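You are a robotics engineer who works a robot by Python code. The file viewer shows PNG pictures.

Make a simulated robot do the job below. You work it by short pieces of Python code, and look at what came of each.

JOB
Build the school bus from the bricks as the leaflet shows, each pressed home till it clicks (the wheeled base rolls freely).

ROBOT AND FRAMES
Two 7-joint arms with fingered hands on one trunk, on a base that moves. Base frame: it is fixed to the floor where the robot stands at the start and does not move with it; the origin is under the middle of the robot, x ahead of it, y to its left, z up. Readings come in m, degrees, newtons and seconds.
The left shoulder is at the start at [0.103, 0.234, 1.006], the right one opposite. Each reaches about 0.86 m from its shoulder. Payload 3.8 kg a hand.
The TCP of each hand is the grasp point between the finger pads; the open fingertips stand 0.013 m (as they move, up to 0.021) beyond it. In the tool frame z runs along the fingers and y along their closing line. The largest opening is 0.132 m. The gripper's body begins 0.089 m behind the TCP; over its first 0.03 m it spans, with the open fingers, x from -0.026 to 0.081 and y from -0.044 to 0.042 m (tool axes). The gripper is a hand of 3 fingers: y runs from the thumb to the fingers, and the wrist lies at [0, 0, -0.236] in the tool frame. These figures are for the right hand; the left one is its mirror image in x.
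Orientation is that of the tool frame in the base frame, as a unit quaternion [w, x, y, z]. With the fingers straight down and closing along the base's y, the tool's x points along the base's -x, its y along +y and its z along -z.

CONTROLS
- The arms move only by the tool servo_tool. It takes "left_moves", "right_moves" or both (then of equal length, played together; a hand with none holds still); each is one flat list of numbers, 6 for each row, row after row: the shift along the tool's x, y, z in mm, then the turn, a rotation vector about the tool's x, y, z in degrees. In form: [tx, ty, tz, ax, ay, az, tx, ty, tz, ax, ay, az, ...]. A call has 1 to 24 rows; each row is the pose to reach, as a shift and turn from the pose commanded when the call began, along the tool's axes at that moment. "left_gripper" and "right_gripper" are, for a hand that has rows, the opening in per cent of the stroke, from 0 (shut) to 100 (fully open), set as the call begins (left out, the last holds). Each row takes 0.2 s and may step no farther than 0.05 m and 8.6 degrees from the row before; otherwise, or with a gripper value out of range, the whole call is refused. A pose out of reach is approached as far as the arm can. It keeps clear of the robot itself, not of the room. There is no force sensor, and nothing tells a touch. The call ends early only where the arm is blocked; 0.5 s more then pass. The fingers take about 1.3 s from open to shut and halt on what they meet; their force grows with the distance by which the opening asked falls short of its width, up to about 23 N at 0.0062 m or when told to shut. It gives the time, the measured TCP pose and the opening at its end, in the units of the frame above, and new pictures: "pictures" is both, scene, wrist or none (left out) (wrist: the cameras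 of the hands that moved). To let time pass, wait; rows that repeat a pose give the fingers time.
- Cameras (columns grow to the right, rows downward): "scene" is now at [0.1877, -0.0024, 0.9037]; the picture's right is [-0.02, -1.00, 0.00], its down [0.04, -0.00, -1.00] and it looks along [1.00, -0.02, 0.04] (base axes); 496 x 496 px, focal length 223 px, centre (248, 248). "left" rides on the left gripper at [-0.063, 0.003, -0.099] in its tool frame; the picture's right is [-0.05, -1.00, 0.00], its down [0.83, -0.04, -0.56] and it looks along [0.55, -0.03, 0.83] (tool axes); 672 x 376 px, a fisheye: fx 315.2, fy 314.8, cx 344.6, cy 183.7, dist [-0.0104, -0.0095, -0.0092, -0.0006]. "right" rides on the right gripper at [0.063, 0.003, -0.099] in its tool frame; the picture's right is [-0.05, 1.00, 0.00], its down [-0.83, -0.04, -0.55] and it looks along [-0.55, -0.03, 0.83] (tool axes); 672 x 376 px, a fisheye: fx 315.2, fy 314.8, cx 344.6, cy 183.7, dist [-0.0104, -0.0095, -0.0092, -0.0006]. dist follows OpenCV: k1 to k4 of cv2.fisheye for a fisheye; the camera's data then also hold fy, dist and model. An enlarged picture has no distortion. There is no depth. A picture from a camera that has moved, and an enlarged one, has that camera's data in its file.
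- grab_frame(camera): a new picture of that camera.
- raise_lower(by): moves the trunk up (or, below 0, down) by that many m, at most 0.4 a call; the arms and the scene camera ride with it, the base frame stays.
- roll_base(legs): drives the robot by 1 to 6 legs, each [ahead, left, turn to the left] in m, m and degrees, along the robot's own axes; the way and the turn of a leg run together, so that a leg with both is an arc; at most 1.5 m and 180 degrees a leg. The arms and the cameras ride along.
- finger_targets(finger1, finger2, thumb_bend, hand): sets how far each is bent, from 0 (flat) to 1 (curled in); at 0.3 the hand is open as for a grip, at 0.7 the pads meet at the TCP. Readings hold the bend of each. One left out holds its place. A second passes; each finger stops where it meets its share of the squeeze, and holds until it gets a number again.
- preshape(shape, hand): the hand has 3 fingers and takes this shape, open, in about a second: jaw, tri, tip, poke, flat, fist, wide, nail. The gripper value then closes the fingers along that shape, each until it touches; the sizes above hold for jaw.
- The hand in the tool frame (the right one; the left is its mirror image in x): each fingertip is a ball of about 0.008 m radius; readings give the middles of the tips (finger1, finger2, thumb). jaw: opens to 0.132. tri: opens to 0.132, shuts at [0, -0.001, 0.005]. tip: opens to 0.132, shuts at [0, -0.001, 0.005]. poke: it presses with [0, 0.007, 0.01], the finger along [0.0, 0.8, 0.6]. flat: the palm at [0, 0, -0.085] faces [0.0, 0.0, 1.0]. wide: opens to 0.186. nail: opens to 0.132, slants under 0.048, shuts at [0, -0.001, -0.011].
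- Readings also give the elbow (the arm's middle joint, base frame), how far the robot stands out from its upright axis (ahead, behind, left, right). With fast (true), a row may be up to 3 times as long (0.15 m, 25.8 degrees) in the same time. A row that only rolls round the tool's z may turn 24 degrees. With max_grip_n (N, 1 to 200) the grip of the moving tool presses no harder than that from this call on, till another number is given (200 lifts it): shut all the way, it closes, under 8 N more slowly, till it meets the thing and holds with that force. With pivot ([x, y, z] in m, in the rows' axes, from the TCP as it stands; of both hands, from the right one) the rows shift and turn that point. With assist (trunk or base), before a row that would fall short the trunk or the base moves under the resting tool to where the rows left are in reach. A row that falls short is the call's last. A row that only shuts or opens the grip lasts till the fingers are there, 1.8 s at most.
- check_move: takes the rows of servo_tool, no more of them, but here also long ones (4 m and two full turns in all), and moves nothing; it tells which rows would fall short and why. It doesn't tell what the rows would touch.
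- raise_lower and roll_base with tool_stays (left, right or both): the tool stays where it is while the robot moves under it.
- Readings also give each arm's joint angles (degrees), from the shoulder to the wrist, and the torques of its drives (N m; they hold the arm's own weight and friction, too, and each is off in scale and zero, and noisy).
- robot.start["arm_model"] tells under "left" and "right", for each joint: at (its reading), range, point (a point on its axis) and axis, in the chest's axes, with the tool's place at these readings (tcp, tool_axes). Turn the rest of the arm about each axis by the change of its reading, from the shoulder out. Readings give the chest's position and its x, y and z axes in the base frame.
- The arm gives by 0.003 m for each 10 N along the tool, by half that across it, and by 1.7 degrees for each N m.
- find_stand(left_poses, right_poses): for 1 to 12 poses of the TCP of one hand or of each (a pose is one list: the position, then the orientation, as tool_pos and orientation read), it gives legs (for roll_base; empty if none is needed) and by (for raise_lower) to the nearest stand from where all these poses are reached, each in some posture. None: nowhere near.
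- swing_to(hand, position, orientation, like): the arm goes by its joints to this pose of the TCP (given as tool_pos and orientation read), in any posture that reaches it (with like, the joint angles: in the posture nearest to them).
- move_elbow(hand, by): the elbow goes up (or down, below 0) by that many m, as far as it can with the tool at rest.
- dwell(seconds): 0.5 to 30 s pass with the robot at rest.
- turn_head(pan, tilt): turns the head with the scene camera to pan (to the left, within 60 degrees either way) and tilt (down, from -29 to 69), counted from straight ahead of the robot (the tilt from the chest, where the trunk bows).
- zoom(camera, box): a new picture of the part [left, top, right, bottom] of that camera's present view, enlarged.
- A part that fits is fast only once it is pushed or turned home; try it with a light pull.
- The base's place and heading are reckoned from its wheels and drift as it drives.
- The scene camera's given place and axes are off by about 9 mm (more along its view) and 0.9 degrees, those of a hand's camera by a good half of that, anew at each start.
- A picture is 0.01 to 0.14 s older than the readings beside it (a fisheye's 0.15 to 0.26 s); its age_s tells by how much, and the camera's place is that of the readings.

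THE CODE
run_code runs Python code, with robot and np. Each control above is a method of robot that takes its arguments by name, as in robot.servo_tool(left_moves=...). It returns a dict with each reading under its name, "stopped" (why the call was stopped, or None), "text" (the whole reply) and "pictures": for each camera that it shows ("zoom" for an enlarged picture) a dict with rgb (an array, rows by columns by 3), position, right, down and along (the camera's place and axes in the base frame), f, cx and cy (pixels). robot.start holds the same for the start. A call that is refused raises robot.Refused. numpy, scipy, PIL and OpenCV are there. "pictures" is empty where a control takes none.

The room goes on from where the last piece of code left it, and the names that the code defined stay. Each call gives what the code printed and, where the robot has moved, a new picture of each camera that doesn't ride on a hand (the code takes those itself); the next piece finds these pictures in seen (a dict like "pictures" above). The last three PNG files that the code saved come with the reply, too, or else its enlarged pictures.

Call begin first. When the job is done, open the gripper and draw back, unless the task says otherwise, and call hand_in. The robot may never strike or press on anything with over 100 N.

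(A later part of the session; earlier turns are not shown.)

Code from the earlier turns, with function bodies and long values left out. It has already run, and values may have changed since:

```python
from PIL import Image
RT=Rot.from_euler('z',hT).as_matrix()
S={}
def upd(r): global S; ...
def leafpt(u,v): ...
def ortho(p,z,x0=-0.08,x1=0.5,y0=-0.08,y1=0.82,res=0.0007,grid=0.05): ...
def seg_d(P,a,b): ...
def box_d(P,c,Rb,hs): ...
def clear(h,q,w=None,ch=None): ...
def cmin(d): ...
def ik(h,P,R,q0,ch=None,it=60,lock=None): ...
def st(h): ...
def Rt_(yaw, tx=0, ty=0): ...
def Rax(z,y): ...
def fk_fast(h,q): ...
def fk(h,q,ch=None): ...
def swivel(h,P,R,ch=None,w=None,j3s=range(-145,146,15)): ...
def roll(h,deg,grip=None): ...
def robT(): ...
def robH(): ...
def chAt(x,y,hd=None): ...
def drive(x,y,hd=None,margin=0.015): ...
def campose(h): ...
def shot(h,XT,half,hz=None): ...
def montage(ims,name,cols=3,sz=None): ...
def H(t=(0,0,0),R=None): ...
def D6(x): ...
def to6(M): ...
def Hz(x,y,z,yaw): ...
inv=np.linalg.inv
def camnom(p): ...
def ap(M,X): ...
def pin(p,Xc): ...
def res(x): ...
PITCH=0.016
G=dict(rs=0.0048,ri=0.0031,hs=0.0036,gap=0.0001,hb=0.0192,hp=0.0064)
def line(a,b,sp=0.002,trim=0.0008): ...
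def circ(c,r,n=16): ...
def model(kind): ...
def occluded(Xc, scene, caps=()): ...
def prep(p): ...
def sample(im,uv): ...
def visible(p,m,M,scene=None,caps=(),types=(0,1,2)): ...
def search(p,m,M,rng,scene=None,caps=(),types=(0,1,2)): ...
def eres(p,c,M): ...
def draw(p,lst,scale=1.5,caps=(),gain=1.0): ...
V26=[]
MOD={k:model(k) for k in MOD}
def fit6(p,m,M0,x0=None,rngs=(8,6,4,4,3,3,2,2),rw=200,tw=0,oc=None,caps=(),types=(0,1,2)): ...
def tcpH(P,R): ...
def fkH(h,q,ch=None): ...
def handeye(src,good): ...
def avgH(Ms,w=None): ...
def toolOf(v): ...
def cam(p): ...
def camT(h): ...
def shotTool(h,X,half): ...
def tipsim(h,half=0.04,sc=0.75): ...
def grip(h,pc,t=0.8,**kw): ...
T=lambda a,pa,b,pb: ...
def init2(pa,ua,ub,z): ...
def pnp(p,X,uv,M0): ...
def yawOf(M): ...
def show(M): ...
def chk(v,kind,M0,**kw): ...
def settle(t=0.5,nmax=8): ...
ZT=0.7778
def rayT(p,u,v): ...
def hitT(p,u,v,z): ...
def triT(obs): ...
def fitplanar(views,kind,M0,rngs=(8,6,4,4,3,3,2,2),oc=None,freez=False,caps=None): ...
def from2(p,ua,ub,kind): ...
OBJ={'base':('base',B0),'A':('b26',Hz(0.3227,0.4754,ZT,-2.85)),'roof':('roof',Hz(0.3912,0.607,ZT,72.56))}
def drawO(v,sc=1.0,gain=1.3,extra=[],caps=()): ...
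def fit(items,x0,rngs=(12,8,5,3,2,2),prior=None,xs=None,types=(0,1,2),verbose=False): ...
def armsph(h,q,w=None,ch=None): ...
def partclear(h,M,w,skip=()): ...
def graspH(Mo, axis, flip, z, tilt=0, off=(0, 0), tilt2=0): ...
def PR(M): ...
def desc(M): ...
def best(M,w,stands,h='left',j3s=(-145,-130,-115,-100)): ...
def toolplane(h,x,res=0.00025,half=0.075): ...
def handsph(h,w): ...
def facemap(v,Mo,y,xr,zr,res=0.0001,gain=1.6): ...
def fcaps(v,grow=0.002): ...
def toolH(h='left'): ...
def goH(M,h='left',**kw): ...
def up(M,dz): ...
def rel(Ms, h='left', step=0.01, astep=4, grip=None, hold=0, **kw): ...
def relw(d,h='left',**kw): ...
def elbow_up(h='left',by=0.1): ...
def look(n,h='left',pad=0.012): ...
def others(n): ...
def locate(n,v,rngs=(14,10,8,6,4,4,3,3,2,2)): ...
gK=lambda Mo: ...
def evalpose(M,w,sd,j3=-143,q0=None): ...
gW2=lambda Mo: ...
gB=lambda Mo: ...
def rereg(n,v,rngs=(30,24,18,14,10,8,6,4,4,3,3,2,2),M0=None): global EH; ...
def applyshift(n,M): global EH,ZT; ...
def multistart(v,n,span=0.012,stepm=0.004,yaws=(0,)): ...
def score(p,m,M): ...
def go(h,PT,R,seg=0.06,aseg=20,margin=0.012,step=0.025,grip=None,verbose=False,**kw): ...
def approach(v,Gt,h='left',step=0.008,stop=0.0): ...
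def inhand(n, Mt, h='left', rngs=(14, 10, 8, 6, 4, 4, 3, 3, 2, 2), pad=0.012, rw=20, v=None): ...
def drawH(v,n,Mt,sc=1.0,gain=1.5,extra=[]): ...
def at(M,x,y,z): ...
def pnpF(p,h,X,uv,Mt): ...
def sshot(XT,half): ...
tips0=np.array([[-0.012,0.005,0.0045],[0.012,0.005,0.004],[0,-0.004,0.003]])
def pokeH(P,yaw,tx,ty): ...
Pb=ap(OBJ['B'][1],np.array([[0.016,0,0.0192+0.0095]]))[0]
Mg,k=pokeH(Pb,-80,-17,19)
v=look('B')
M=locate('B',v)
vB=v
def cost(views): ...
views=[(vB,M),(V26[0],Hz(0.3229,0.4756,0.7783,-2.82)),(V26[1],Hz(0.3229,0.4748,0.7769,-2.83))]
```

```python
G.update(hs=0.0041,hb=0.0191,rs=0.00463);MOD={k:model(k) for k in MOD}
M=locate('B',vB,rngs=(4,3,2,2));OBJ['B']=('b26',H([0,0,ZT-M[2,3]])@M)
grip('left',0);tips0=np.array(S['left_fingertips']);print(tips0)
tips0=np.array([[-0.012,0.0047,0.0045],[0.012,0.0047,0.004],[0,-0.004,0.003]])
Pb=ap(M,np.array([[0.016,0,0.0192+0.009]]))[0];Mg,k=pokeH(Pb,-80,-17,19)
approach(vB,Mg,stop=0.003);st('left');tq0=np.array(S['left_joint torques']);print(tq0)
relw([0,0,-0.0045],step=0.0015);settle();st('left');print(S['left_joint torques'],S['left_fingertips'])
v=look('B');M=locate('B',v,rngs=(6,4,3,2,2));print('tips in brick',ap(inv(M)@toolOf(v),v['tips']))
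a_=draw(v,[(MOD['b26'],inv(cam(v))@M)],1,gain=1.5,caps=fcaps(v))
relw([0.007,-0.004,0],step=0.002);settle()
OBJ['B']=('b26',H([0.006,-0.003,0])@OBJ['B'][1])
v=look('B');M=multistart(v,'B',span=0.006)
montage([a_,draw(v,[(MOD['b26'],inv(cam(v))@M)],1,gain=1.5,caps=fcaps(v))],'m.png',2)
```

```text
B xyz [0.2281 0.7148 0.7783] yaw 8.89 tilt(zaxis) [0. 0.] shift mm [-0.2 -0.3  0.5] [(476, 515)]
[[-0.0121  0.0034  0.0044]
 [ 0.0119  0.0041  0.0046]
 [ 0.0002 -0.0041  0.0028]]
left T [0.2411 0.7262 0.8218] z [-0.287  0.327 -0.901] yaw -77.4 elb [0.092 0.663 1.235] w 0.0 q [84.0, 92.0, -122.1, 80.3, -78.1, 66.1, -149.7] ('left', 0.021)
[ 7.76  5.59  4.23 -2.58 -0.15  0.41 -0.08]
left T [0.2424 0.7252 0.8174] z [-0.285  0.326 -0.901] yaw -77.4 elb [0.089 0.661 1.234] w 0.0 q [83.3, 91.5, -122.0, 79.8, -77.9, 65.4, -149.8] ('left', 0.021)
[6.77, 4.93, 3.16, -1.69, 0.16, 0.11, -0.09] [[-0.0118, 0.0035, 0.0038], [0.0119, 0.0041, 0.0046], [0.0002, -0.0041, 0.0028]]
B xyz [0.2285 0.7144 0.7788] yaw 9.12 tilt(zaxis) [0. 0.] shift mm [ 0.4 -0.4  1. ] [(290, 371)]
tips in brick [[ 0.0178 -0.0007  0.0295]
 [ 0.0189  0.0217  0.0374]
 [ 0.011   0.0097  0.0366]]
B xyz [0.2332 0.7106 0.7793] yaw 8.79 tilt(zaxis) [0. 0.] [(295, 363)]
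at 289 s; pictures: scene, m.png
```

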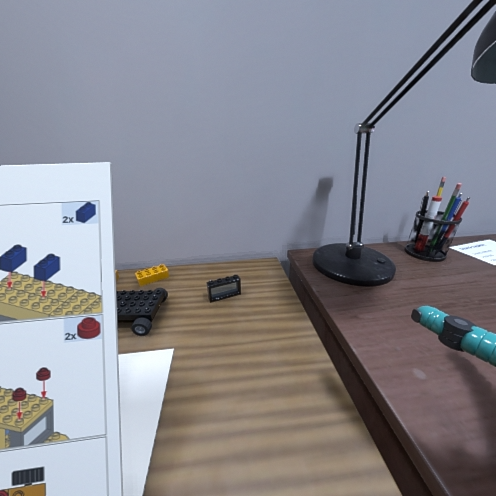

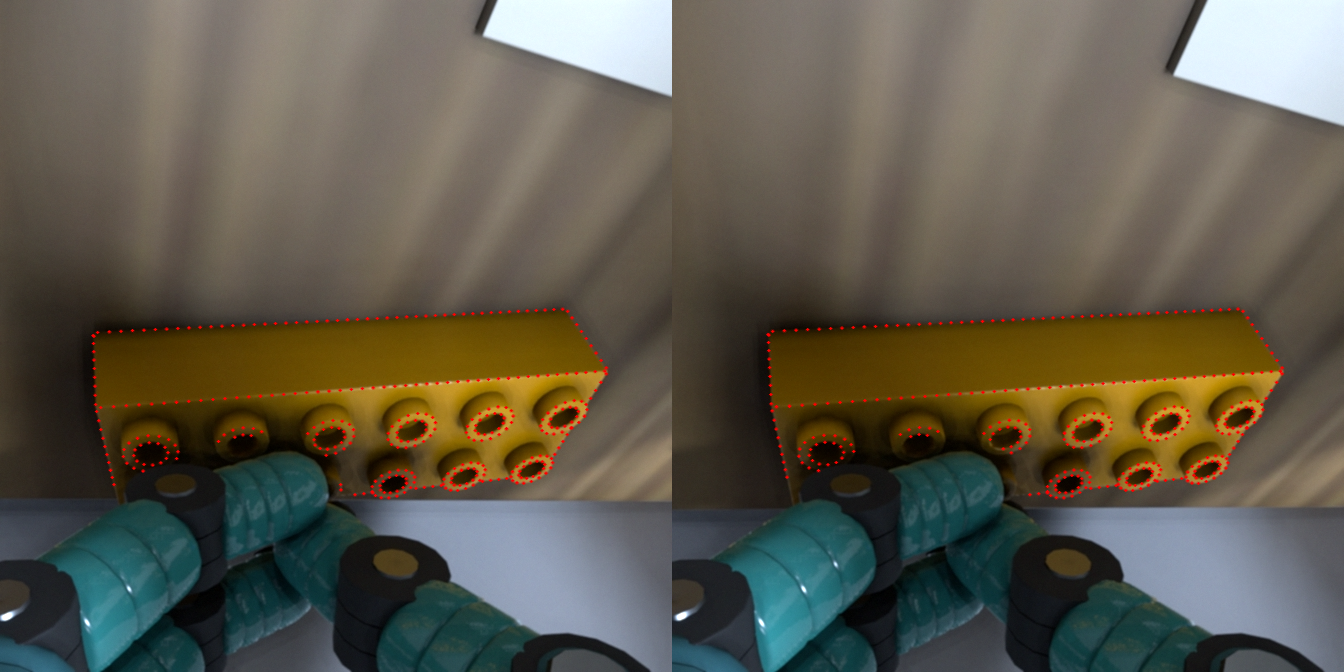

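```python
relw([0.040,-0.024,0],step=0.003);settle();st('left')
relw([0,0,0.04],step=0.008);grip('left',40)
OBJ['B']=('b26',H([0.040,-0.024,ZT-M[2,3]])@M)
v=look('B');M=multistart(v,'B',span=0.006,yaws=(-4,0,4));OBJ['B']=('b26',H([0,0,ZT-M[2,3]])@M)
Image.fromarray(draw(v,[(MOD['b26'],inv(cam(v))@M)],1.0,gain=1.5,caps=fcaps(v))).save('a.png')
for flip,tilt in((1,5),(1,0),(1,10)):
    Mg=graspH(OBJ['B'][1],'y',flip,0.0135,tilt);print(desc(Mg),cmin(partclear('left',Mg,0.045,['B'])),[[evalpose(H(dd)@Mg,0.045,(*robT(),robH()),j3,q0=[100,80,j3,80,-60,45,-70])[:2] for j3 in(-135,-115)] for dd in([0,0,0.04],[0,0,0])])
for flip,tilt in((1,5),(1,10)):
    Mg=graspH(OBJ['B'][1],'x',flip,0.0135,tilt);print(desc(Mg),cmin(partclear('left',Mg,0.108,['B'])),[[evalpose(H(dd)@Mg,0.108,(*robT(),robH()),j3)[:2] for j3 in(-135,-115)] for dd in([0,0,0.04],[0,0,0])])
```

```text
left T [0.289  0.6986 0.8159] z [-0.287  0.327 -0.901] yaw -77.4 elb [0.124 0.633 1.216] w 0.0 q [82.2, 83.3, -118.8, 69.4, -73.8, 69.4, -152.3] ('left', 0.047)
B xyz [0.2735 0.6875 0.7781] yaw 7.66 tilt(zaxis) [0. 0.] [(444, 517)]
p [0.274  0.6875 0.7963] z [-0.09 -0.01 -1.  ] cam side [ 0.99  0.13 -0.09] ('W1', 0.019) [[(0.018, 'left'), (0.017, 'left')], [(0.017, 'left'), (0.017, 'left')]]
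p [0.2735 0.6875 0.7963] z [ 0.  0. -1.] cam side [ 0.99  0.13 -0.  ] ('W1', 0.022) [[(0.018, 'frame'), (0.008, 'frame')], [(0.018, 'left'), (0.018, 'leaf')]]
p [0.2744 0.6876 0.7962] z [-0.17 -0.02 -0.98] cam side [ 0.98  0.13 -0.17] ('W1', 0.016) [[(0.017, 'left'), (0.017, 'left')], [(0.017, 'left'), (0.017, 'left')]]
p [0.2736 0.687  0.7963] z [-0.01  0.09 -1.  ] cam side [ 0.13 -0.99 -0.09] ('W2', 0.008) [[(0.022, 'left'), (0.012, 'frame')], [(0.016, 'leaf'), (0.013, 'leaf')]]
p [0.2736 0.6866 0.7962] z [-0.02  0.17 -0.98] cam side [ 0.13 -0.98 -0.17] ('W2', 0.01) [[(0.027, 'left'), (0.017, 'left')], [(0.016, 'leaf'), (0.011, 'leaf')]]
at 297 s; pictures: scene, a.png
```

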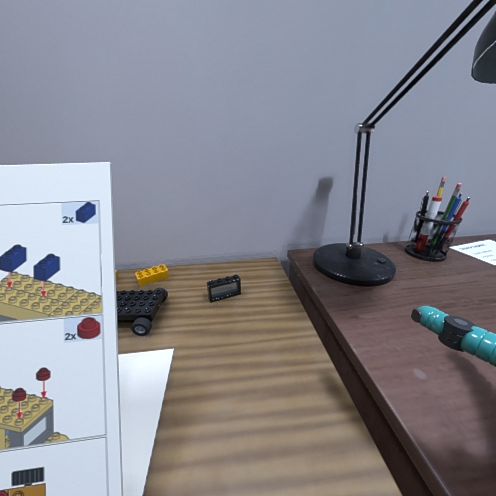

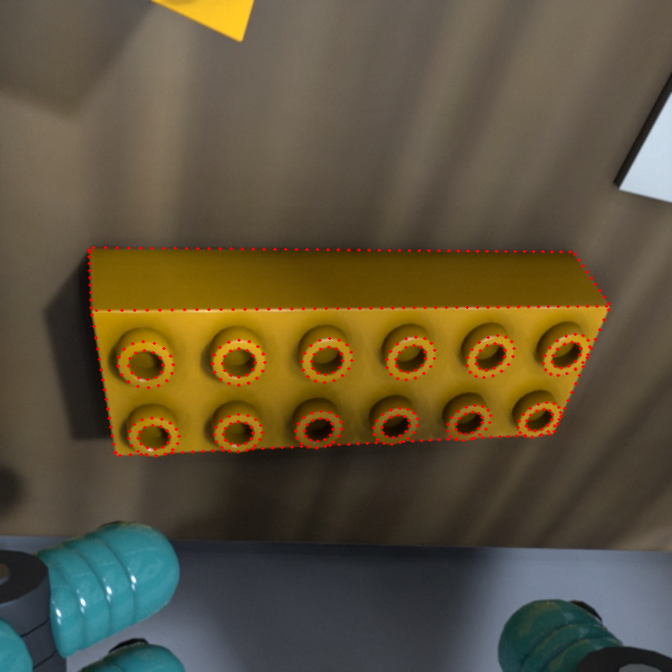

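```python
def pick(n,gfun,openpc,force=12,hover=0.04,h='left',check=True):
    v=look(n);M=locate(n,v);OBJ[n]=(OBJ[n][0],H([0,0,ZT-M[2,3]])@M)
    Gt=gfun(M);print('parts',cmin(partclear(h,Gt,S[h+'_width'],[n])))
    approach(v,Gt);st(h)
    v2=look(n);M2=locate(n,v2,rngs=(8,6,4,4,3,3,2,2));E=inv(toolOf(v2))@gfun(M2);e=to6(E);print('err in tool mm',(e[:3]*1000).round(2),np.degrees(e[3:]).round(2))
    if np.linalg.norm(e[:3])>0.0007:
        rel(E);settle();v2=look(n);M2=locate(n,v2,rngs=(8,6,4,4,3,3,2,2));e=to6(inv(toolOf(v2))@gfun(M2));print('err in tool mm',(e[:3]*1000).round(2))
    return inv(toolOf(v2))@M2,v2
gB=lambda Mo:graspH(Mo,'y',1,0.013,5)
Gt=gB(OBJ['B'][1])
grip('left',34)
print(goH(H([0.02,-0.07,0.08])@Gt,aseg=15));elbow_up()
print(goH(up(Gt,0.04),seg=0.03));settle();st('left')
Mt,v2=pick('B',gB,34)
Image.fromarray(drawH(v2,'B',Mt,1.2)).save('a.png')
```

```text
True
left T [0.2945 0.6186 0.8751] z [-0.086 -0.01  -0.996] yaw 7.4 elb [0.077 0.653 1.293] w 0.0456 q [112.1, 93.4, -144.3, 86.4, -58.0, 54.5, -69.5] ('left', 0.05)
True
left T [0.2722 0.6866 0.8344] z [-0.086 -0.012 -0.996] yaw 7.5 elb [0.058 0.685 1.257] w 0.0457 q [95.5, 101.5, -129.1, 82.8, -59.9, 53.8, -78.7] ('left', 0.017)
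B xyz [0.2752 0.6873 0.7777] yaw 7.71 tilt(zaxis) [0. 0.] shift mm [ 1.7 -0.2 -0.1] [(465, 491)]
parts ('W1', 0.017)
left T [0.2747 0.6852 0.7967] z [-0.085 -0.014 -0.996] yaw 7.9 elb [0.073 0.676 1.232] w 0.0461 q [81.0, 97.4, -118.8, 79.7, -57.8, 49.7, -79.4] ('left', 0.019)
B xyz [0.2741 0.6871 0.7782] yaw 7.72 tilt(zaxis) [0. 0.] shift mm [-1.2 -0.2  0.4] [(453, 487)]
err in tool mm [ 0.    1.08 -0.55] [-0.11  0.05  0.2 ]
B xyz [0.2748 0.6863 0.7781] yaw 7.71 tilt(zaxis) [0. 0.] shift mm [-0.4 -1.   0.3] [(450, 488)]
err in tool mm [-0.56 -0.1  -0.36]
at 314 s; pictures: scene, a.png
```

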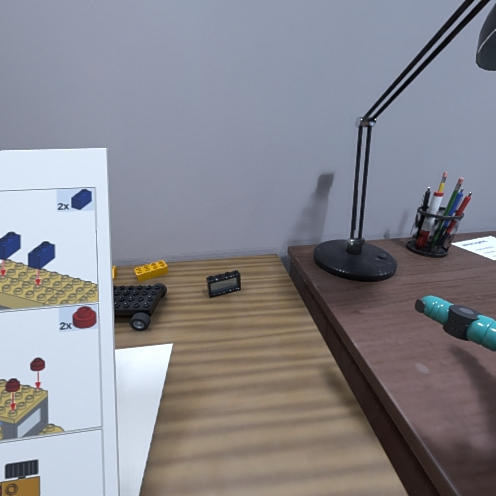

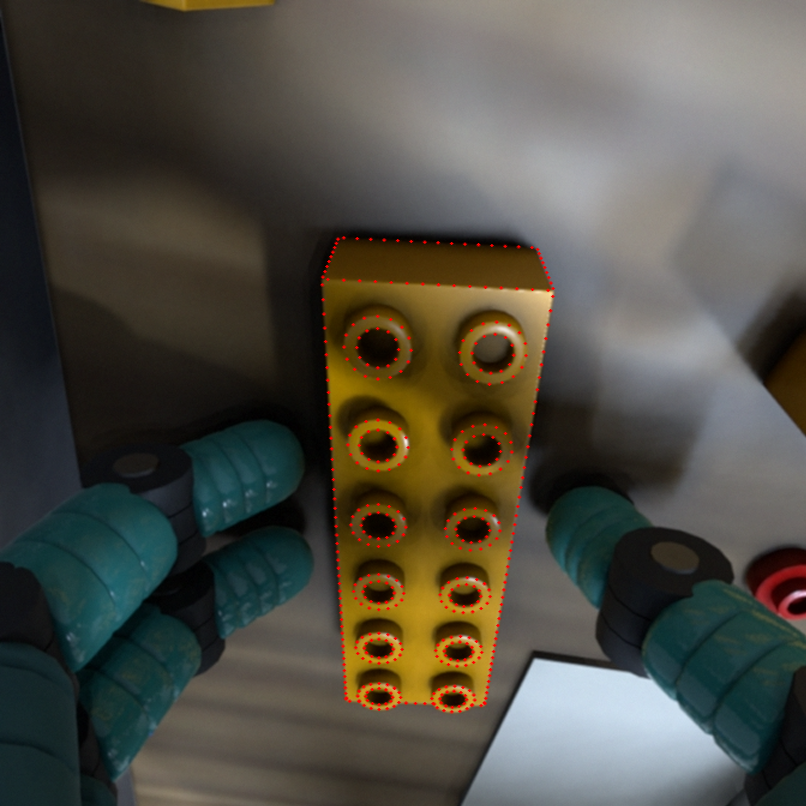

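```python
print(S['chest position'],S['trunk travel left (down, up)'])
grip('left',0,max_grip_n=14);print(S['left_width'],S['left_fingertips'])
Mt,va=inhand('B',Mt)
relw([0,0,0.02],step=0.005);settle();print(S['left_width'])
Mt,vb=inhand('B',Mt);st('left')
upd(robot.dwell(seconds=5));Mt,vb=inhand('B',Mt,rngs=(6,4,3,2,2));print(S['left_width'],ap(inv(Mt),np.array(S['left_fingertips'])))
montage([drawH(vb,'B',Mt)],'m.png',2)
```

```text
[0.6534, 0.1035, 1.1735] [-0.468, 0.014]
0.028 [[-0.0115, 0.0196, 0.0045], [0.0122, 0.0208, 0.0053], [0.0001, -0.0223, 0.0038]]
inhand B d mm [-0.14 -1.37  0.29] deg [-0.53  0.09 -0.71] (427, 467) | world xyz [0.2748 0.6848 0.7783] yaw 7.00 tilt(zaxis) [0.03 0.54]
0.028
inhand B d mm [0.04 0.05 0.05] deg [ 0.08 -0.01 -0.04] (427, 467) | world xyz [0.2759 0.6857 0.7984] yaw 6.97 tilt(zaxis) [0.06 0.49]
left T [0.2758 0.6867 0.8158] z [-0.085 -0.014 -0.996] yaw 7.9 elb [0.065 0.683 1.242] w 0.028 q [83.1, 99.9, -117.7, 81.1, -59.8, 52.8, -78.5] ('left', 0.022)
inhand B d mm [0.01 0.   0.  ] deg [ 0.   -0.02  0.  ] (422, 467) | world xyz [0.2759 0.6857 0.7985] yaw 6.97 tilt(zaxis) [0.05 0.49]
0.028 [[ 0.0106  0.0211  0.012 ]
 [-0.0131  0.0219  0.0132]
 [-0.0001 -0.021   0.0134]]
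at 324 s; pictures: scene, m.png
```

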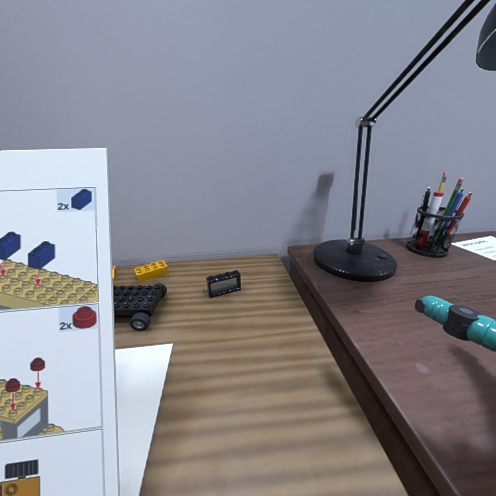

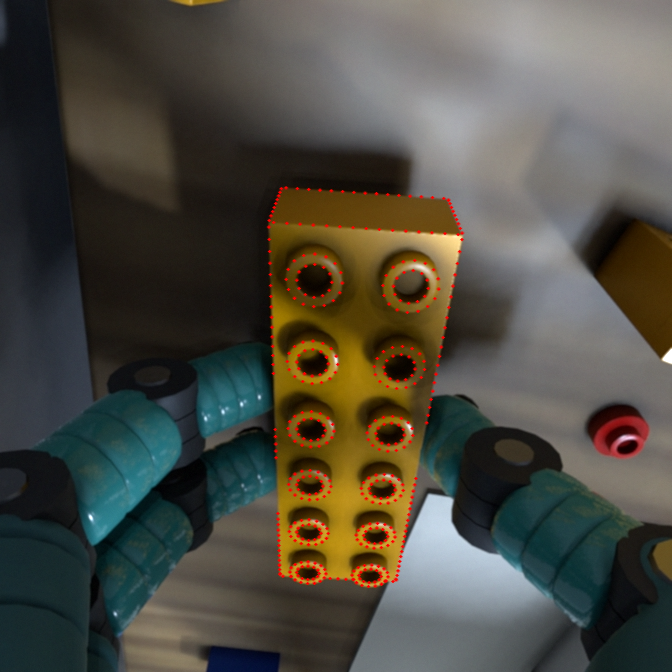

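```python
BUS=OBJ['base'][1]@Hz(0,0,0,180);OBJ['base']=('base',BUS)
hb=0.0192
def cell(x0,x1,y0,y1,z,yaw=0): return Hz(((x0+x1)/2-5)*PITCH,((y0+y1)/2-2)*PITCH,z,yaw)
SLOT=dict(B=cell(0,6,0,2,0),A=cell(0,6,2,4,0),C=cell(6,8,0,4,0,90),slope=cell(8,10,0,4,0,90),S1=cell(1,2,1,3,hb,90),S2=cell(4,5,1,3,hb,90),W1=cell(0,6,0,1,hb),W2=cell(0,6,3,4,hb),K=cell(7,8,0,4,hb,90),roof=cell(0,8,0,4,3*hb),R1=cell(7,8,0,1,3*hb+0.0064),R2=cell(7,8,3,4,3*hb+0.0064))
PLACED={'base':np.eye(4)}
def setbus(M):
    global BUS
    BUS=M
    for n,L in PLACED.items(): OBJ[n]=(OBJ[n][0],M@L)
def fitbus(v,held=None,rngs=(10,8,6,4,4,3,3,2,2),M0=None,names=None,tilt=False):
    Ci=inv(cam(v));M0=BUS if M0 is None else M0;caps=fcaps(v);items=[]
    P_=(lambda x:M0@D6(x)) if tilt else (lambda x:M0@Hz(x[0],x[1],x[2],np.degrees(x[3])))
    for n,L in PLACED.items():
        if names and n not in names: continue
        def oc(x,n=n): return [(MOD[OBJ[k][0]],Ci@P_(x)@Lk) for k,Lk in PLACED.items() if k!=n]+([held] if held else [])
        items.append((v,MOD[OBJ[n][0]],(lambda x,L=L:Ci@P_(x)@L),oc,caps))
    x,q=fit(items,np.zeros(6 if tilt else 4),rngs=rngs,prior=(lambda x:np.r_[x[2]*200,x[3:5]*50]) if tilt else (lambda x:np.array([x[2]*300])),xs=[.001]*3+[.01]*(3 if tilt else 1))
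    q=np.sum([a for a in q if a],0);return P_(x),tuple(int(i) for i in q)
def busdraw(v,Mb,held=None,sc=1.0,gain=1.5):
    Ci=inv(cam(v));return draw(v,([held] if held else [])+[(MOD[OBJ[k][0]],Ci@Mb@L) for k,L in PLACED.items()],sc,gain=gain,caps=fcaps(v))
def nearslot(n,Mo,Mb):
    L=Mb@SLOT[n]
    if OBJ[n][0]=='red': return L@Hz(0,0,0,yawOf(inv(L)@Mo))
    if OBJ[n][0]!='slope' and (inv(L)@Mo)[0,0]<0: L=L@Hz(0,0,0,180)
    return L
def measure(n,Mt,half=None,center=None,rb=(10,8,6,4,4,3,3,2,2),rh=(6,4,3,3,2,2),h='left'):
    m=MOD[OBJ[n][0]];Mw=toolH(h)@Mt
    c=Mw[:3,3]+[0,0,0.006] if center is None else np.array(center)
    v=shot(h,c,max(m['a']+0.02,0.045) if half is None else half,0.016)
    Mh,x,qh=fit6(v,m,inv(camT(h))@Mt,rngs=rh,rw=20,caps=fcaps(v));Mt2=camT(h)@Mh
    Mb,qb=fitbus(v,(m,Mh),rngs=rb);Mo=toolOf(v)@Mt2;L=nearslot(n,Mo,Mb);e=to6(inv(Mb@H(SLOT[n][:3,3]))@Mo@H(R=(inv(L)@Mb)[:3,:3]))
    print('%s err(bus axes) mm %s deg %s | slip mm %s deg %s'%(n,(e[:3]*1000).round(2),np.degrees(e[3:]).round(2),(x[:3]*1000).round(2),np.degrees(x[3:]).round(2)),qh,'| bus',Mb[:3,3].round(4),round(yawOf(Mb),2),qb)
    Mk=Mb.copy();Mk[2,3]=BUS[2,3];setbus(Mk)
    return dict(v=v,Mt=Mt2,Mb=Mb,L=L,e=e,Mh=Mh,n=n)
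def corr(r,dz,**kw):
    rel(inv(toolOf(r['v']))@up(r['L'],dz)@inv(r['Mt']),**kw);settle()
def mdraw(r,sc=1.0,gain=1.5): return busdraw(r['v'],r['Mb'],(MOD[OBJ[r['n']][0]],r['Mh']),sc,gain)
T0=toolH()
print(goH(H([0.01,-0.02,0.03])@T0,seg=0.03))
print(goH(at(T0,0.31,0.58,0.885)));elbow_up()
Tt=BUS@SLOT['B']@inv(Mt);print(desc(Tt))
print(goH(at(Tt,*Tt[:2,3],0.885)));print(goH(up(Tt,0.025)));settle();st('left')
r=measure('B',Mt,rb=(14,10,8,6,4,4,3,3,2,2));Mt=r['Mt'];Image.fromarray(mdraw(r,1.5)).save('a.png')
```

```text
True
True
left T [0.3095 0.5782 0.8836] z [-0.085 -0.014 -0.996] yaw 7.9 elb [0.095 0.635 1.298] w 0.028 q [118.6, 90.5, -146.3, 88.4, -57.5, 55.3, -64.2] ('left', 0.067)
p [0.297  0.3762 0.8267] z [ 0.02  0.08 -1.  ] cam side [-0.13 -0.99 -0.09]
True
True
left T [0.2956 0.3776 0.8518] z [ 0.019  0.086 -0.996] yaw -97.7 elb [0.16  0.56  1.262] w 0.0279 q [102.7, 73.7, -117.1, 103.9, -84.6, 57.5, -121.0] ('leaf', 0.073)
B err(bus axes) mm [-0.08 -0.98 24.42] deg [-0.35  0.04  0.12] | slip mm [ 0.22 -0.17  0.13] deg [-0.33 -0.09  0.1 ] (433, 466) | bus [0.3057 0.3437 0.8102] -98.69 (358, 477)
at 337 s; pictures: scene, a.png
```

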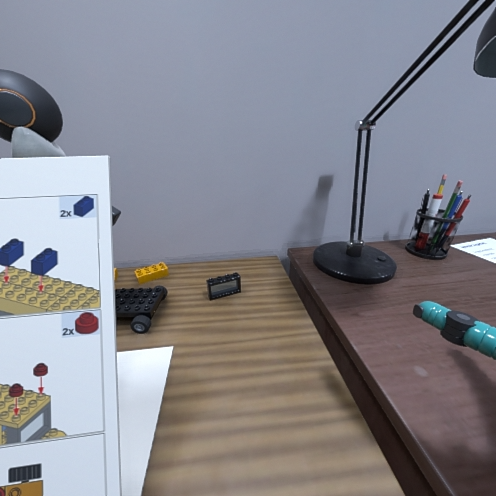

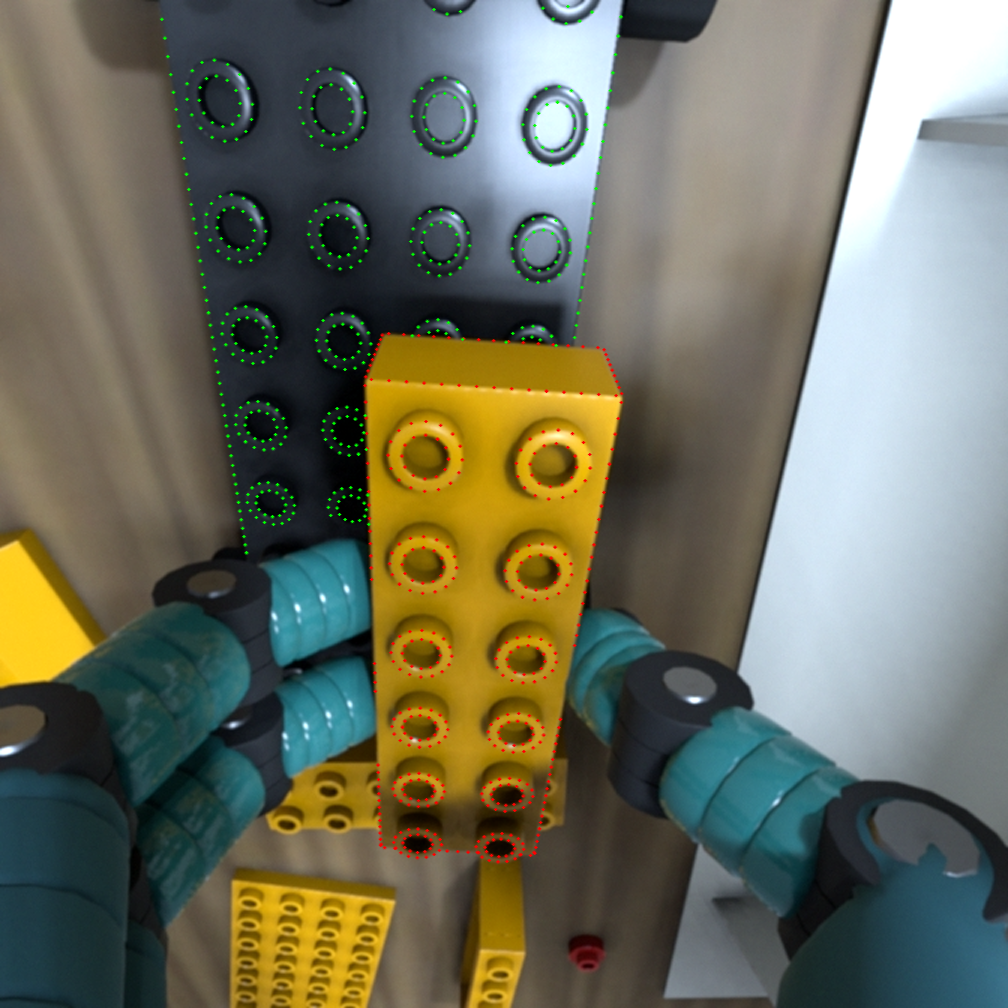

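```python
corr(r,0.008,step=0.005);r=measure('B',r['Mt'])
corr(r,0.0055,step=0.002);r=measure('B',r['Mt'])
if np.abs(r['e'][:2]).max()>0.0003: corr(r,0.0055,step=0.002);r=measure('B',r['Mt'])
print(S['left_joint torques'])
def down(r,d,n=1,**kw):
    for i in range(n):
        relw([0,0,-d],step=0.001);settle();r=measure(r['n'],r['Mt'],rb=(6,4,3,2,2),**kw);print('   tq',S['left_joint torques'],'tcpz',S['left_tool_pos'][2],'w',S['left_width'])
    return r
r=down(r,0.002,3)
Image.fromarray(mdraw(r,1.3)).save('a.png')
```

```text
B err(bus axes) mm [-1.72  1.43  7.61] deg [0.14 0.06 0.09] | slip mm [-0.02  0.04  0.02] deg [ 0.08  0.02 -0.04] (425, 466) | bus [0.3063 0.3426 0.8106] -98.74 (297, 409)
B err(bus axes) mm [-0.72  1.47  6.7 ] deg [0.2  0.15 0.07] | slip mm [0.   0.04 0.  ] deg [ 0.07  0.02 -0.02] (425, 466) | bus [0.3063 0.3432 0.8093] -98.65 (297, 408)
B err(bus axes) mm [0.31 0.39 4.79] deg [0.1  0.16 0.1 ] | slip mm [-0.02 -0.02 -0.01] deg [-0.09 -0.    0.02] (431, 466) | bus [0.3053 0.3429 0.8096] -98.74 (310, 414)
[11.53, 3.64, 6.18, -1.2, -0.08, 0.02, -0.06]
B err(bus axes) mm [1.02 0.12 7.7 ] deg [ 0.05 -0.    0.16] | slip mm [-0.1   0.22  0.16] deg [0.21 0.42 0.09] (432, 467) | bus [0.3056 0.3425 0.807 ] -98.63 (171, 423)
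   tq [10.21, 3.57, 4.47, -0.18, 0.28, 0.39, -0.07] tcpz 0.8319 w 0.0278
B err(bus axes) mm [ 0.18 -0.14  4.12] deg [-0.04 -0.02  0.07] | slip mm [ 0.02 -0.27  0.31] deg [-0.07  0.    0.04] (421, 467) | bus [0.3056 0.3419 0.8096] -98.51 (307, 412)
   tq [9.02, 3.02, 3.45, -0.73, 0.09, 0.02, -0.05] tcpz 0.8304 w 0.028
B err(bus axes) mm [ 0.18 -0.1   3.99] deg [ 0.07 -0.07  0.05] | slip mm [ 0.04 -0.1   0.27] deg [ 0.03  0.04 -0.02] (426, 468) | bus [0.3055 0.3417 0.8096] -98.52 (303, 412)
   tq [7.48, 2.54, 2.27, -0.71, 0.03, -0.15, -0.06] tcpz 0.83 w 0.0284
at 348 s; pictures: scene, a.png
```

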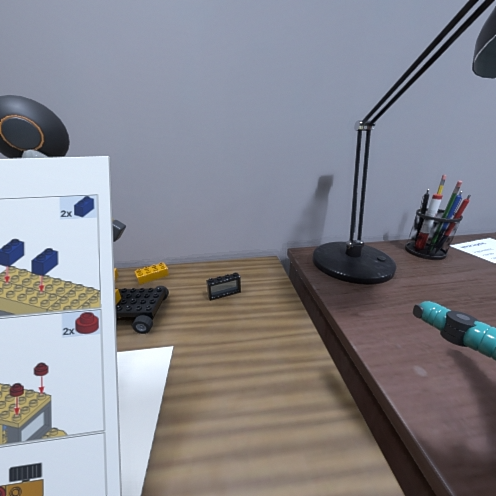

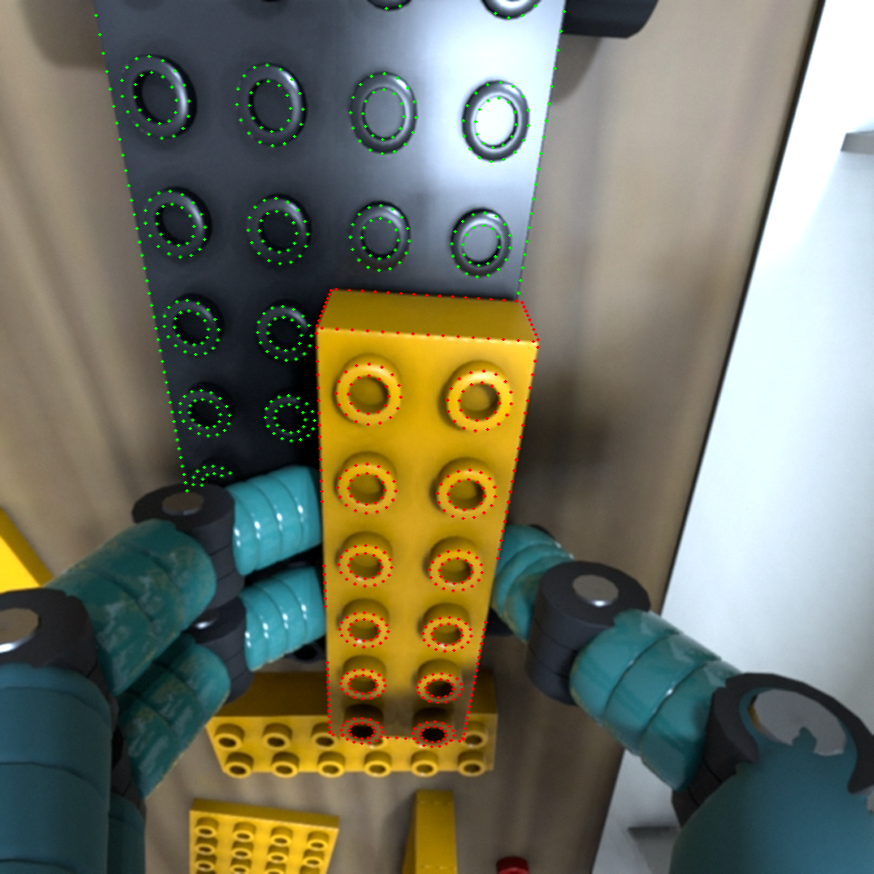

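```python
grip('left',0,max_grip_n=23)
r=measure('B',r['Mt'],rb=(6,4,3,2,2))
for i in range(4):
    r=down(r,0.002,1)
    if r['e'][2]<0.001 or abs(r['Mb'][2,3]-0.8096)>0.0015: break
Image.fromarray(mdraw(r,1.3)).save('a.png')
```

```text
B err(bus axes) mm [ 0.18 -0.09  4.  ] deg [-0.01  0.    0.07] | slip mm [-0.02  0.17  0.28] deg [-0.11  0.01  0.06] (432, 468) | bus [0.3063 0.3411 0.8104] -98.5 (306, 412)
B err(bus axes) mm [ 0.16 -0.05  3.94] deg [0.08 0.05 0.03] | slip mm [-0.01 -0.01  0.18] deg [-0.    0.04 -0.03] (429, 467) | bus [0.3062 0.3407 0.8104] -98.49 (299, 412)
   tq [7.05, 2.53, 1.56, -0.86, -0.02, -0.3, -0.11] tcpz 0.8309 w 0.0285
B err(bus axes) mm [ 1.96 -0.18  4.51] deg [ 0.12  0.07 -0.05] | slip mm [-0.01 -0.11  0.16] deg [ 0.04  0.03 -0.  ] (428, 467) | bus [0.3057 0.3407 0.8091] -98.44 (177, 426)
   tq [6.49, 2.35, 0.94, -0.86, -0.04, -0.36, -0.06] tcpz 0.8292 w 0.029
B err(bus axes) mm [ 1.95 -0.22  4.43] deg [ 0.4   0.03 -0.02] | slip mm [ 0.03 -0.11  0.3 ] deg [0.1 0.  0. ] (431, 468) | bus [0.306  0.3401 0.8094] -98.55 (188, 427)
   tq [5.14, 2.19, -0.72, -0.51, 0.07, -0.28, -0.1] tcpz 0.8296 w 0.0294
B err(bus axes) mm [ 1.94 -0.15  4.21] deg [ 0.49 -0.07 -0.09] | slip mm [-0.   -0.52  0.42] deg [ 0.12  0.02 -0.02] (436, 471) | bus [0.3057 0.3403 0.8094] -98.39 (180, 424)
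   tq [3.89, 1.72, -1.83, -0.81, -0.18, -0.8, -0.09] tcpz 0.8287 w 0.0299
at 357 s; pictures: scene, a.png
```

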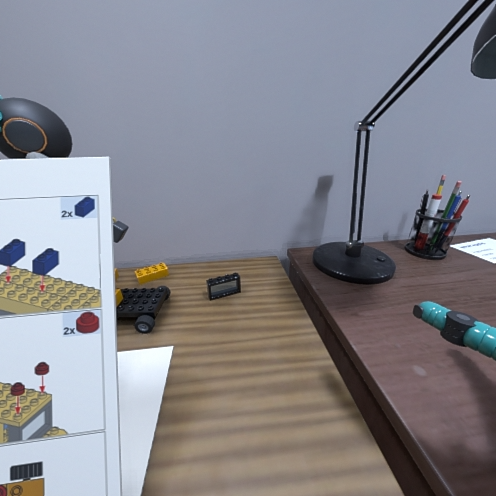

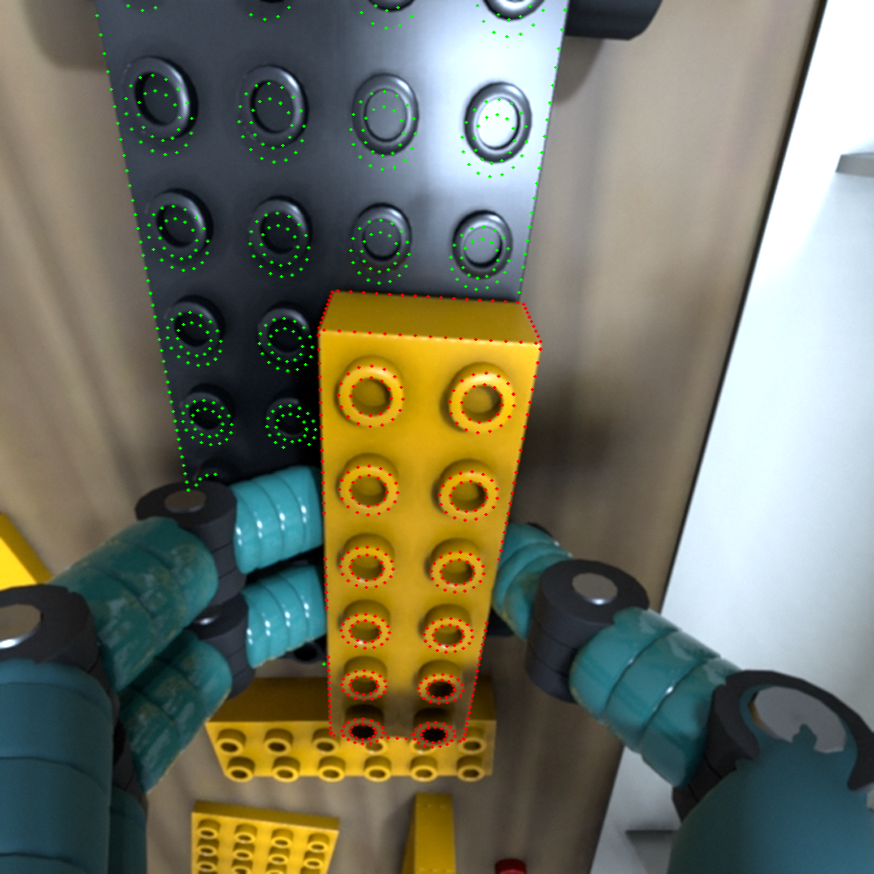

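```python
fitbus0=fitbus
def fitbus(v,held=None,rngs=(10,8,6,4,4,3,3,2,2),M0=None,names=None,tilt=False,thr=0.66):
    Mb,q=fitbus0(v,held,rngs,M0,names,tilt);bst=(Mb,q)
    if q[0]/q[1]<thr:
        for d in[(.0017,0,0),(-.0017,0,0),(0,.0017,0),(0,-.0017,0),(.001,0,.0025),(-.001,0,-.0025),(0,.001,.0025),(0,-.001,-.0025)]:
            M2,q2=fitbus0(v,held,(6,4,3,3,2,2),Mb@H(d),names,tilt)
            if q2[0]/q2[1]>bst[1][0]/bst[1][1]: bst=(M2,q2)
            if bst[1][0]/bst[1][1]>thr+0.05:break
    return bst
def force(tq0,h='left'):
    P,tcp,Rt,A=fk(h,S[h+'_joint angles']);J=np.cross(A,tcp-P);d=np.array(tq0)-np.array(S[h+'_joint torques'])
    jz=J[:,2];return round(float(jz[:4]@d[:4]/(jz[:4]@jz[:4])),1)
r=measure('B',r['Mt'],rb=(6,4,3,2,2))
print('force',force([10.4,3.5,5,-0.7,0,0,-0.06]));print(ap(inv(r['Mt']),np.array(S['left_fingertips'])))
```

```text
B err(bus axes) mm [ 0.17 -0.09  3.75] deg [ 0.53 -0.06  0.04] | slip mm [-0.    0.01  0.  ] deg [ 0.04  0.01 -0.02] (435, 471) | bus [0.3053 0.3385 0.8098] -98.53 (300, 410)
force 18.8
[[ 0.0106  0.0212  0.0096]
 [-0.0127  0.0221  0.0122]
 [ 0.     -0.0202  0.0121]]
at 357 s; pictures: 558_zoom.png
```

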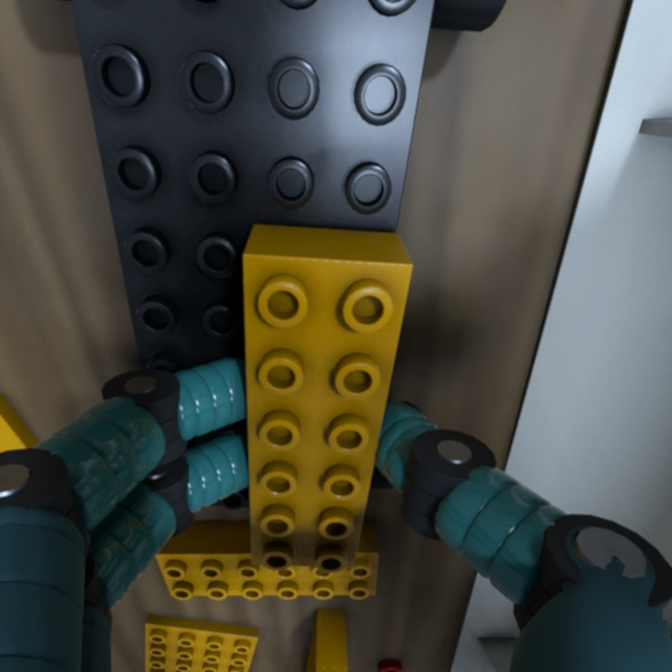

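```python
relw([0,0,0.009],step=0.0015);settle();r=measure('B',r['Mt'],rb=(6,4,3,2,2));print(S['left_joint torques'])
grip('left',28,max_grip_n=23);grip('left',35)
r=measure('B',r['Mt'],rb=(6,4,3,2,2),rh=(12,10,8,6,4,3,2,2))
relw([0,0,0.035],step=0.007);settle()
def checkpart(n,Mo=None,half=None,sc=1.0,rh=(12,10,8,6,4,3,2,2),pose_hint=None):
    # n rests on the bus; fit it on its own, and the rest of the bus
    Mo=OBJ[n][1] if Mo is None else Mo
    was=PLACED.pop(n,None)
    try: r=measure(n,inv(toolH())@Mo,half=half,rh=rh)
    finally:
        if was is not None: PLACED[n]=was
    OBJ[n]=(OBJ[n][0],BUS@inv(r['Mb'])@toolOf(r['v'])@r['Mt']);return r
r=checkpart('B',toolOf(r['v'])@r['Mt']);Image.fromarray(mdraw(r,1.3)).save('a.png')
```

```text
B err(bus axes) mm [ 0.16 -0.13  3.6 ] deg [ 0.52 -0.07  0.06] | slip mm [-0.    0.4  -0.94] deg [ 0.08 -0.17  0.03] (425, 467) | bus [0.3061 0.3402 0.8105] -98.58 (303, 413)
[8.24, 2.71, 3.04, -0.37, 0.29, 0.25, -0.12]
B err(bus axes) mm [1.1  0.39 3.15] deg [ 2.1  -1.84 -0.3 ] | slip mm [-0.34  2.18  1.97] deg [ 1.82 -1.81 -0.36] (264, 485) | bus [0.3062 0.3421 0.8101] -98.58 (341, 471)
B err(bus axes) mm [ 0.08 -0.05  3.58] deg [ 1.56 -0.11  0.04] | slip mm [-1.14 -1.08  1.65] deg [-0.53  1.75  0.3 ] (465, 489) | bus [0.3058 0.342  0.8107] -98.54 (403, 535)
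at 371 s; pictures: scene, a.png
```

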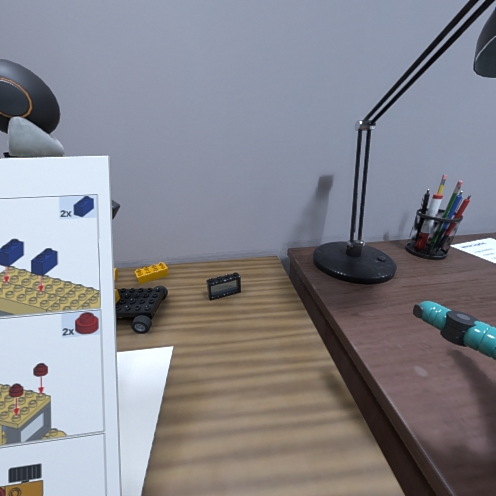

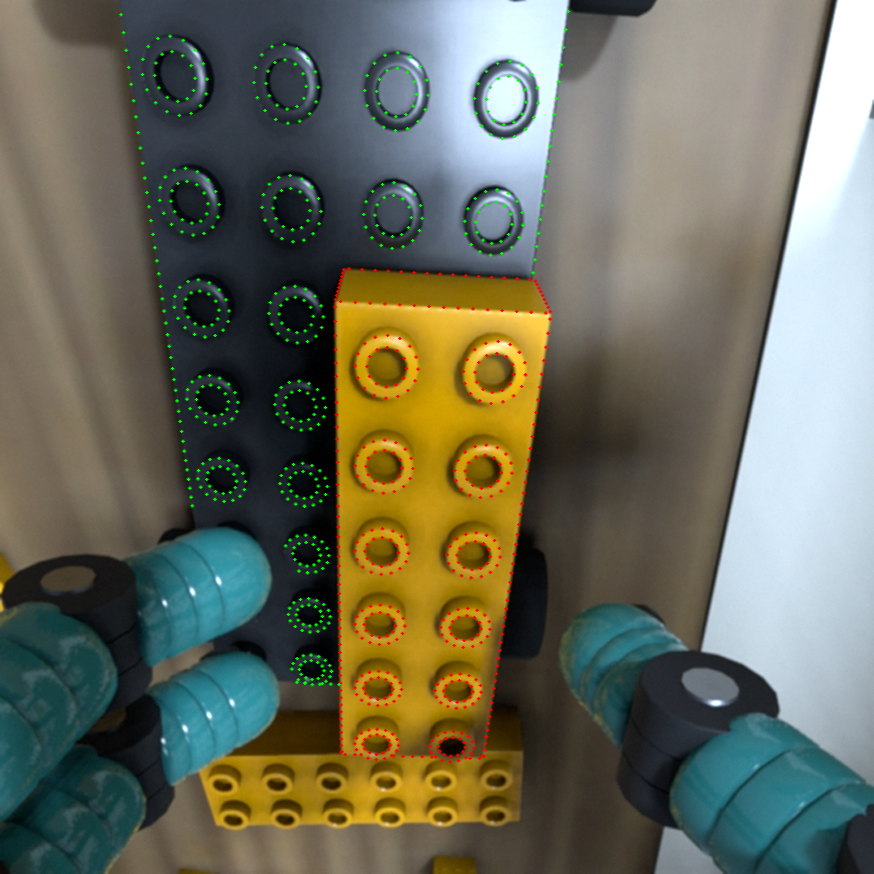

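```python
def topH(n,off=(0,0),axis='y',yawref=None,dz=0.0):
    # shut hand standing on the studs of a seated part
    L=BUS@SLOT[n];m=MOD[OBJ[n][0]];T0=toolH()
    c=[graspH(L,axis,f,m['h']+G['hs']+0.008+dz,0,off=off) for f in(1,-1)]
    return max(c,key=lambda M:M[:3,0]@(T0[:3,0] if yawref is None else yawref))
def pressrun(n,steps,d=0.003,fmax=45,meas=True,tq0=None):
    r=None
    for i in range(steps):
        relw([0,0,-d],step=0.0015);settle();F=force(tq0)
        print('  F',F,'tcpz',S['left_tool_pos'][2],'tips',np.array(S['left_fingertips'])[:,1:].ravel())
        if meas: r=checkpart(n,rh=(8,6,4,3,2,2))
        if F>fmax or S.get('stopped') or (meas and r['e'][2]<0.0007): break
    return r,(i+1)*d
grip('left',0,max_grip_n=23)
Tp=topH('B');print(desc(Tp))
print(goH(up(Tp,0.015)));settle()
r=checkpart('B');Tp=topH('B')
rel(inv(toolOf(r['v']))@up(Tp,0.006+r['Mb'][2,3]-BUS[2,3]),step=0.002);settle();tq0=list(S['left_joint torques']);print(tq0)
r,dd=pressrun('B',7,0.003,32,tq0=tq0);print(dd)
Image.fromarray(mdraw(r,1.3)).save('a.png')
```

```text
p [0.2948 0.376  0.8456] z [ 0.  0. -1.] cam side [-0.15 -0.99 -0.  ]
True
B err(bus axes) mm [-0.05 -0.27  3.62] deg [1.37 0.11 0.16] | slip mm [-1.01  0.72  0.38] deg [-0.25  0.19  0.12] (202, 232) | bus [0.3068 0.343  0.81  ] -98.52 (350, 476)
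[10.91, 3.56, 6.81, -1.3, -0.02, -0.06, -0.07]
  F 0.3 tcpz 0.8511 tips [ 0.0025  0.0041  0.0025  0.0038 -0.0008  0.0019]
B err(bus axes) mm [-0.   -0.14  3.61] deg [1.43 0.04 0.01] | slip mm [ 1.41 -0.82  0.95] deg [ 0.09 -0.06 -0.18] (210, 257) | bus [0.3062 0.3424 0.8103] -98.54 (340, 455)
  F 3.5 tcpz 0.8492 tips [0.0039 0.0034 0.0009 0.0045 0.0006 0.0019]
B err(bus axes) mm [-0.04 -0.21  3.49] deg [ 0.98 -0.03  0.03] | slip mm [1.2  0.14 0.36] deg [-0.36 -0.09  0.05] (224, 263) | bus [0.3062 0.3421 0.81  ] -98.49 (329, 455)
  F 8.3 tcpz 0.8482 tips [0.0018 0.0028 0.001  0.0035 0.0006 0.0019]
B err(bus axes) mm [-0.03 -0.14  3.41] deg [ 0.15 -0.02 -0.05] | slip mm [-1.22 -0.83 -0.02] deg [-0.76 -0.02 -0.07] (217, 261) | bus [0.3059 0.3427 0.8103] -98.5 (337, 458)
  F 11.3 tcpz 0.8474 tips [0.0004 0.0028 0.0006 0.0033 0.0006 0.0019]
B err(bus axes) mm [ 0.03 -0.22  3.49] deg [-1.2   0.15  0.07] | slip mm [0.66 0.34 0.89] deg [-1.23  0.13  0.07] (213, 256) | bus [0.3065 0.3421 0.8109] -98.54 (344, 450)
  F 14.2 tcpz 0.8451 tips [0.0024 0.0022 0.0009 0.0029 0.0014 0.0007]
B err(bus axes) mm [-0.04 -0.    2.83] deg [-4.77  0.2  -0.03] | slip mm [ 1.59 -0.2  -0.47] deg [-3.45 -0.01 -0.09] (219, 257) | bus [0.3058 0.3411 0.8096] -98.45 (326, 444)
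  F 16.9 tcpz 0.8457 tips [ 0.0015  0.0023 -0.0004  0.0031  0.0014  0.0007]
B err(bus axes) mm [-0.09  0.03  2.56] deg [-5.05  0.1  -0.07] | slip mm [ 1.54 -1.11  0.96] deg [-0.23 -0.1  -0.06] (216, 255) | bus [0.305  0.3401 0.8099] -98.46 (321, 442)
  F 21.7 tcpz 0.8433 tips [ 0.0015  0.0023 -0.0002  0.0019  0.0014  0.0007]
B err(bus axes) mm [-0.14  0.08  2.17] deg [-6.34  0.15 -0.05] | slip mm [ 1.09  1.06 -0.43] deg [-1.25  0.1  -0.11] (220, 258) | bus [0.3051 0.3389 0.8094] -98.58 (308, 442)
0.021
at 395 s; pictures: scene, a.png
```

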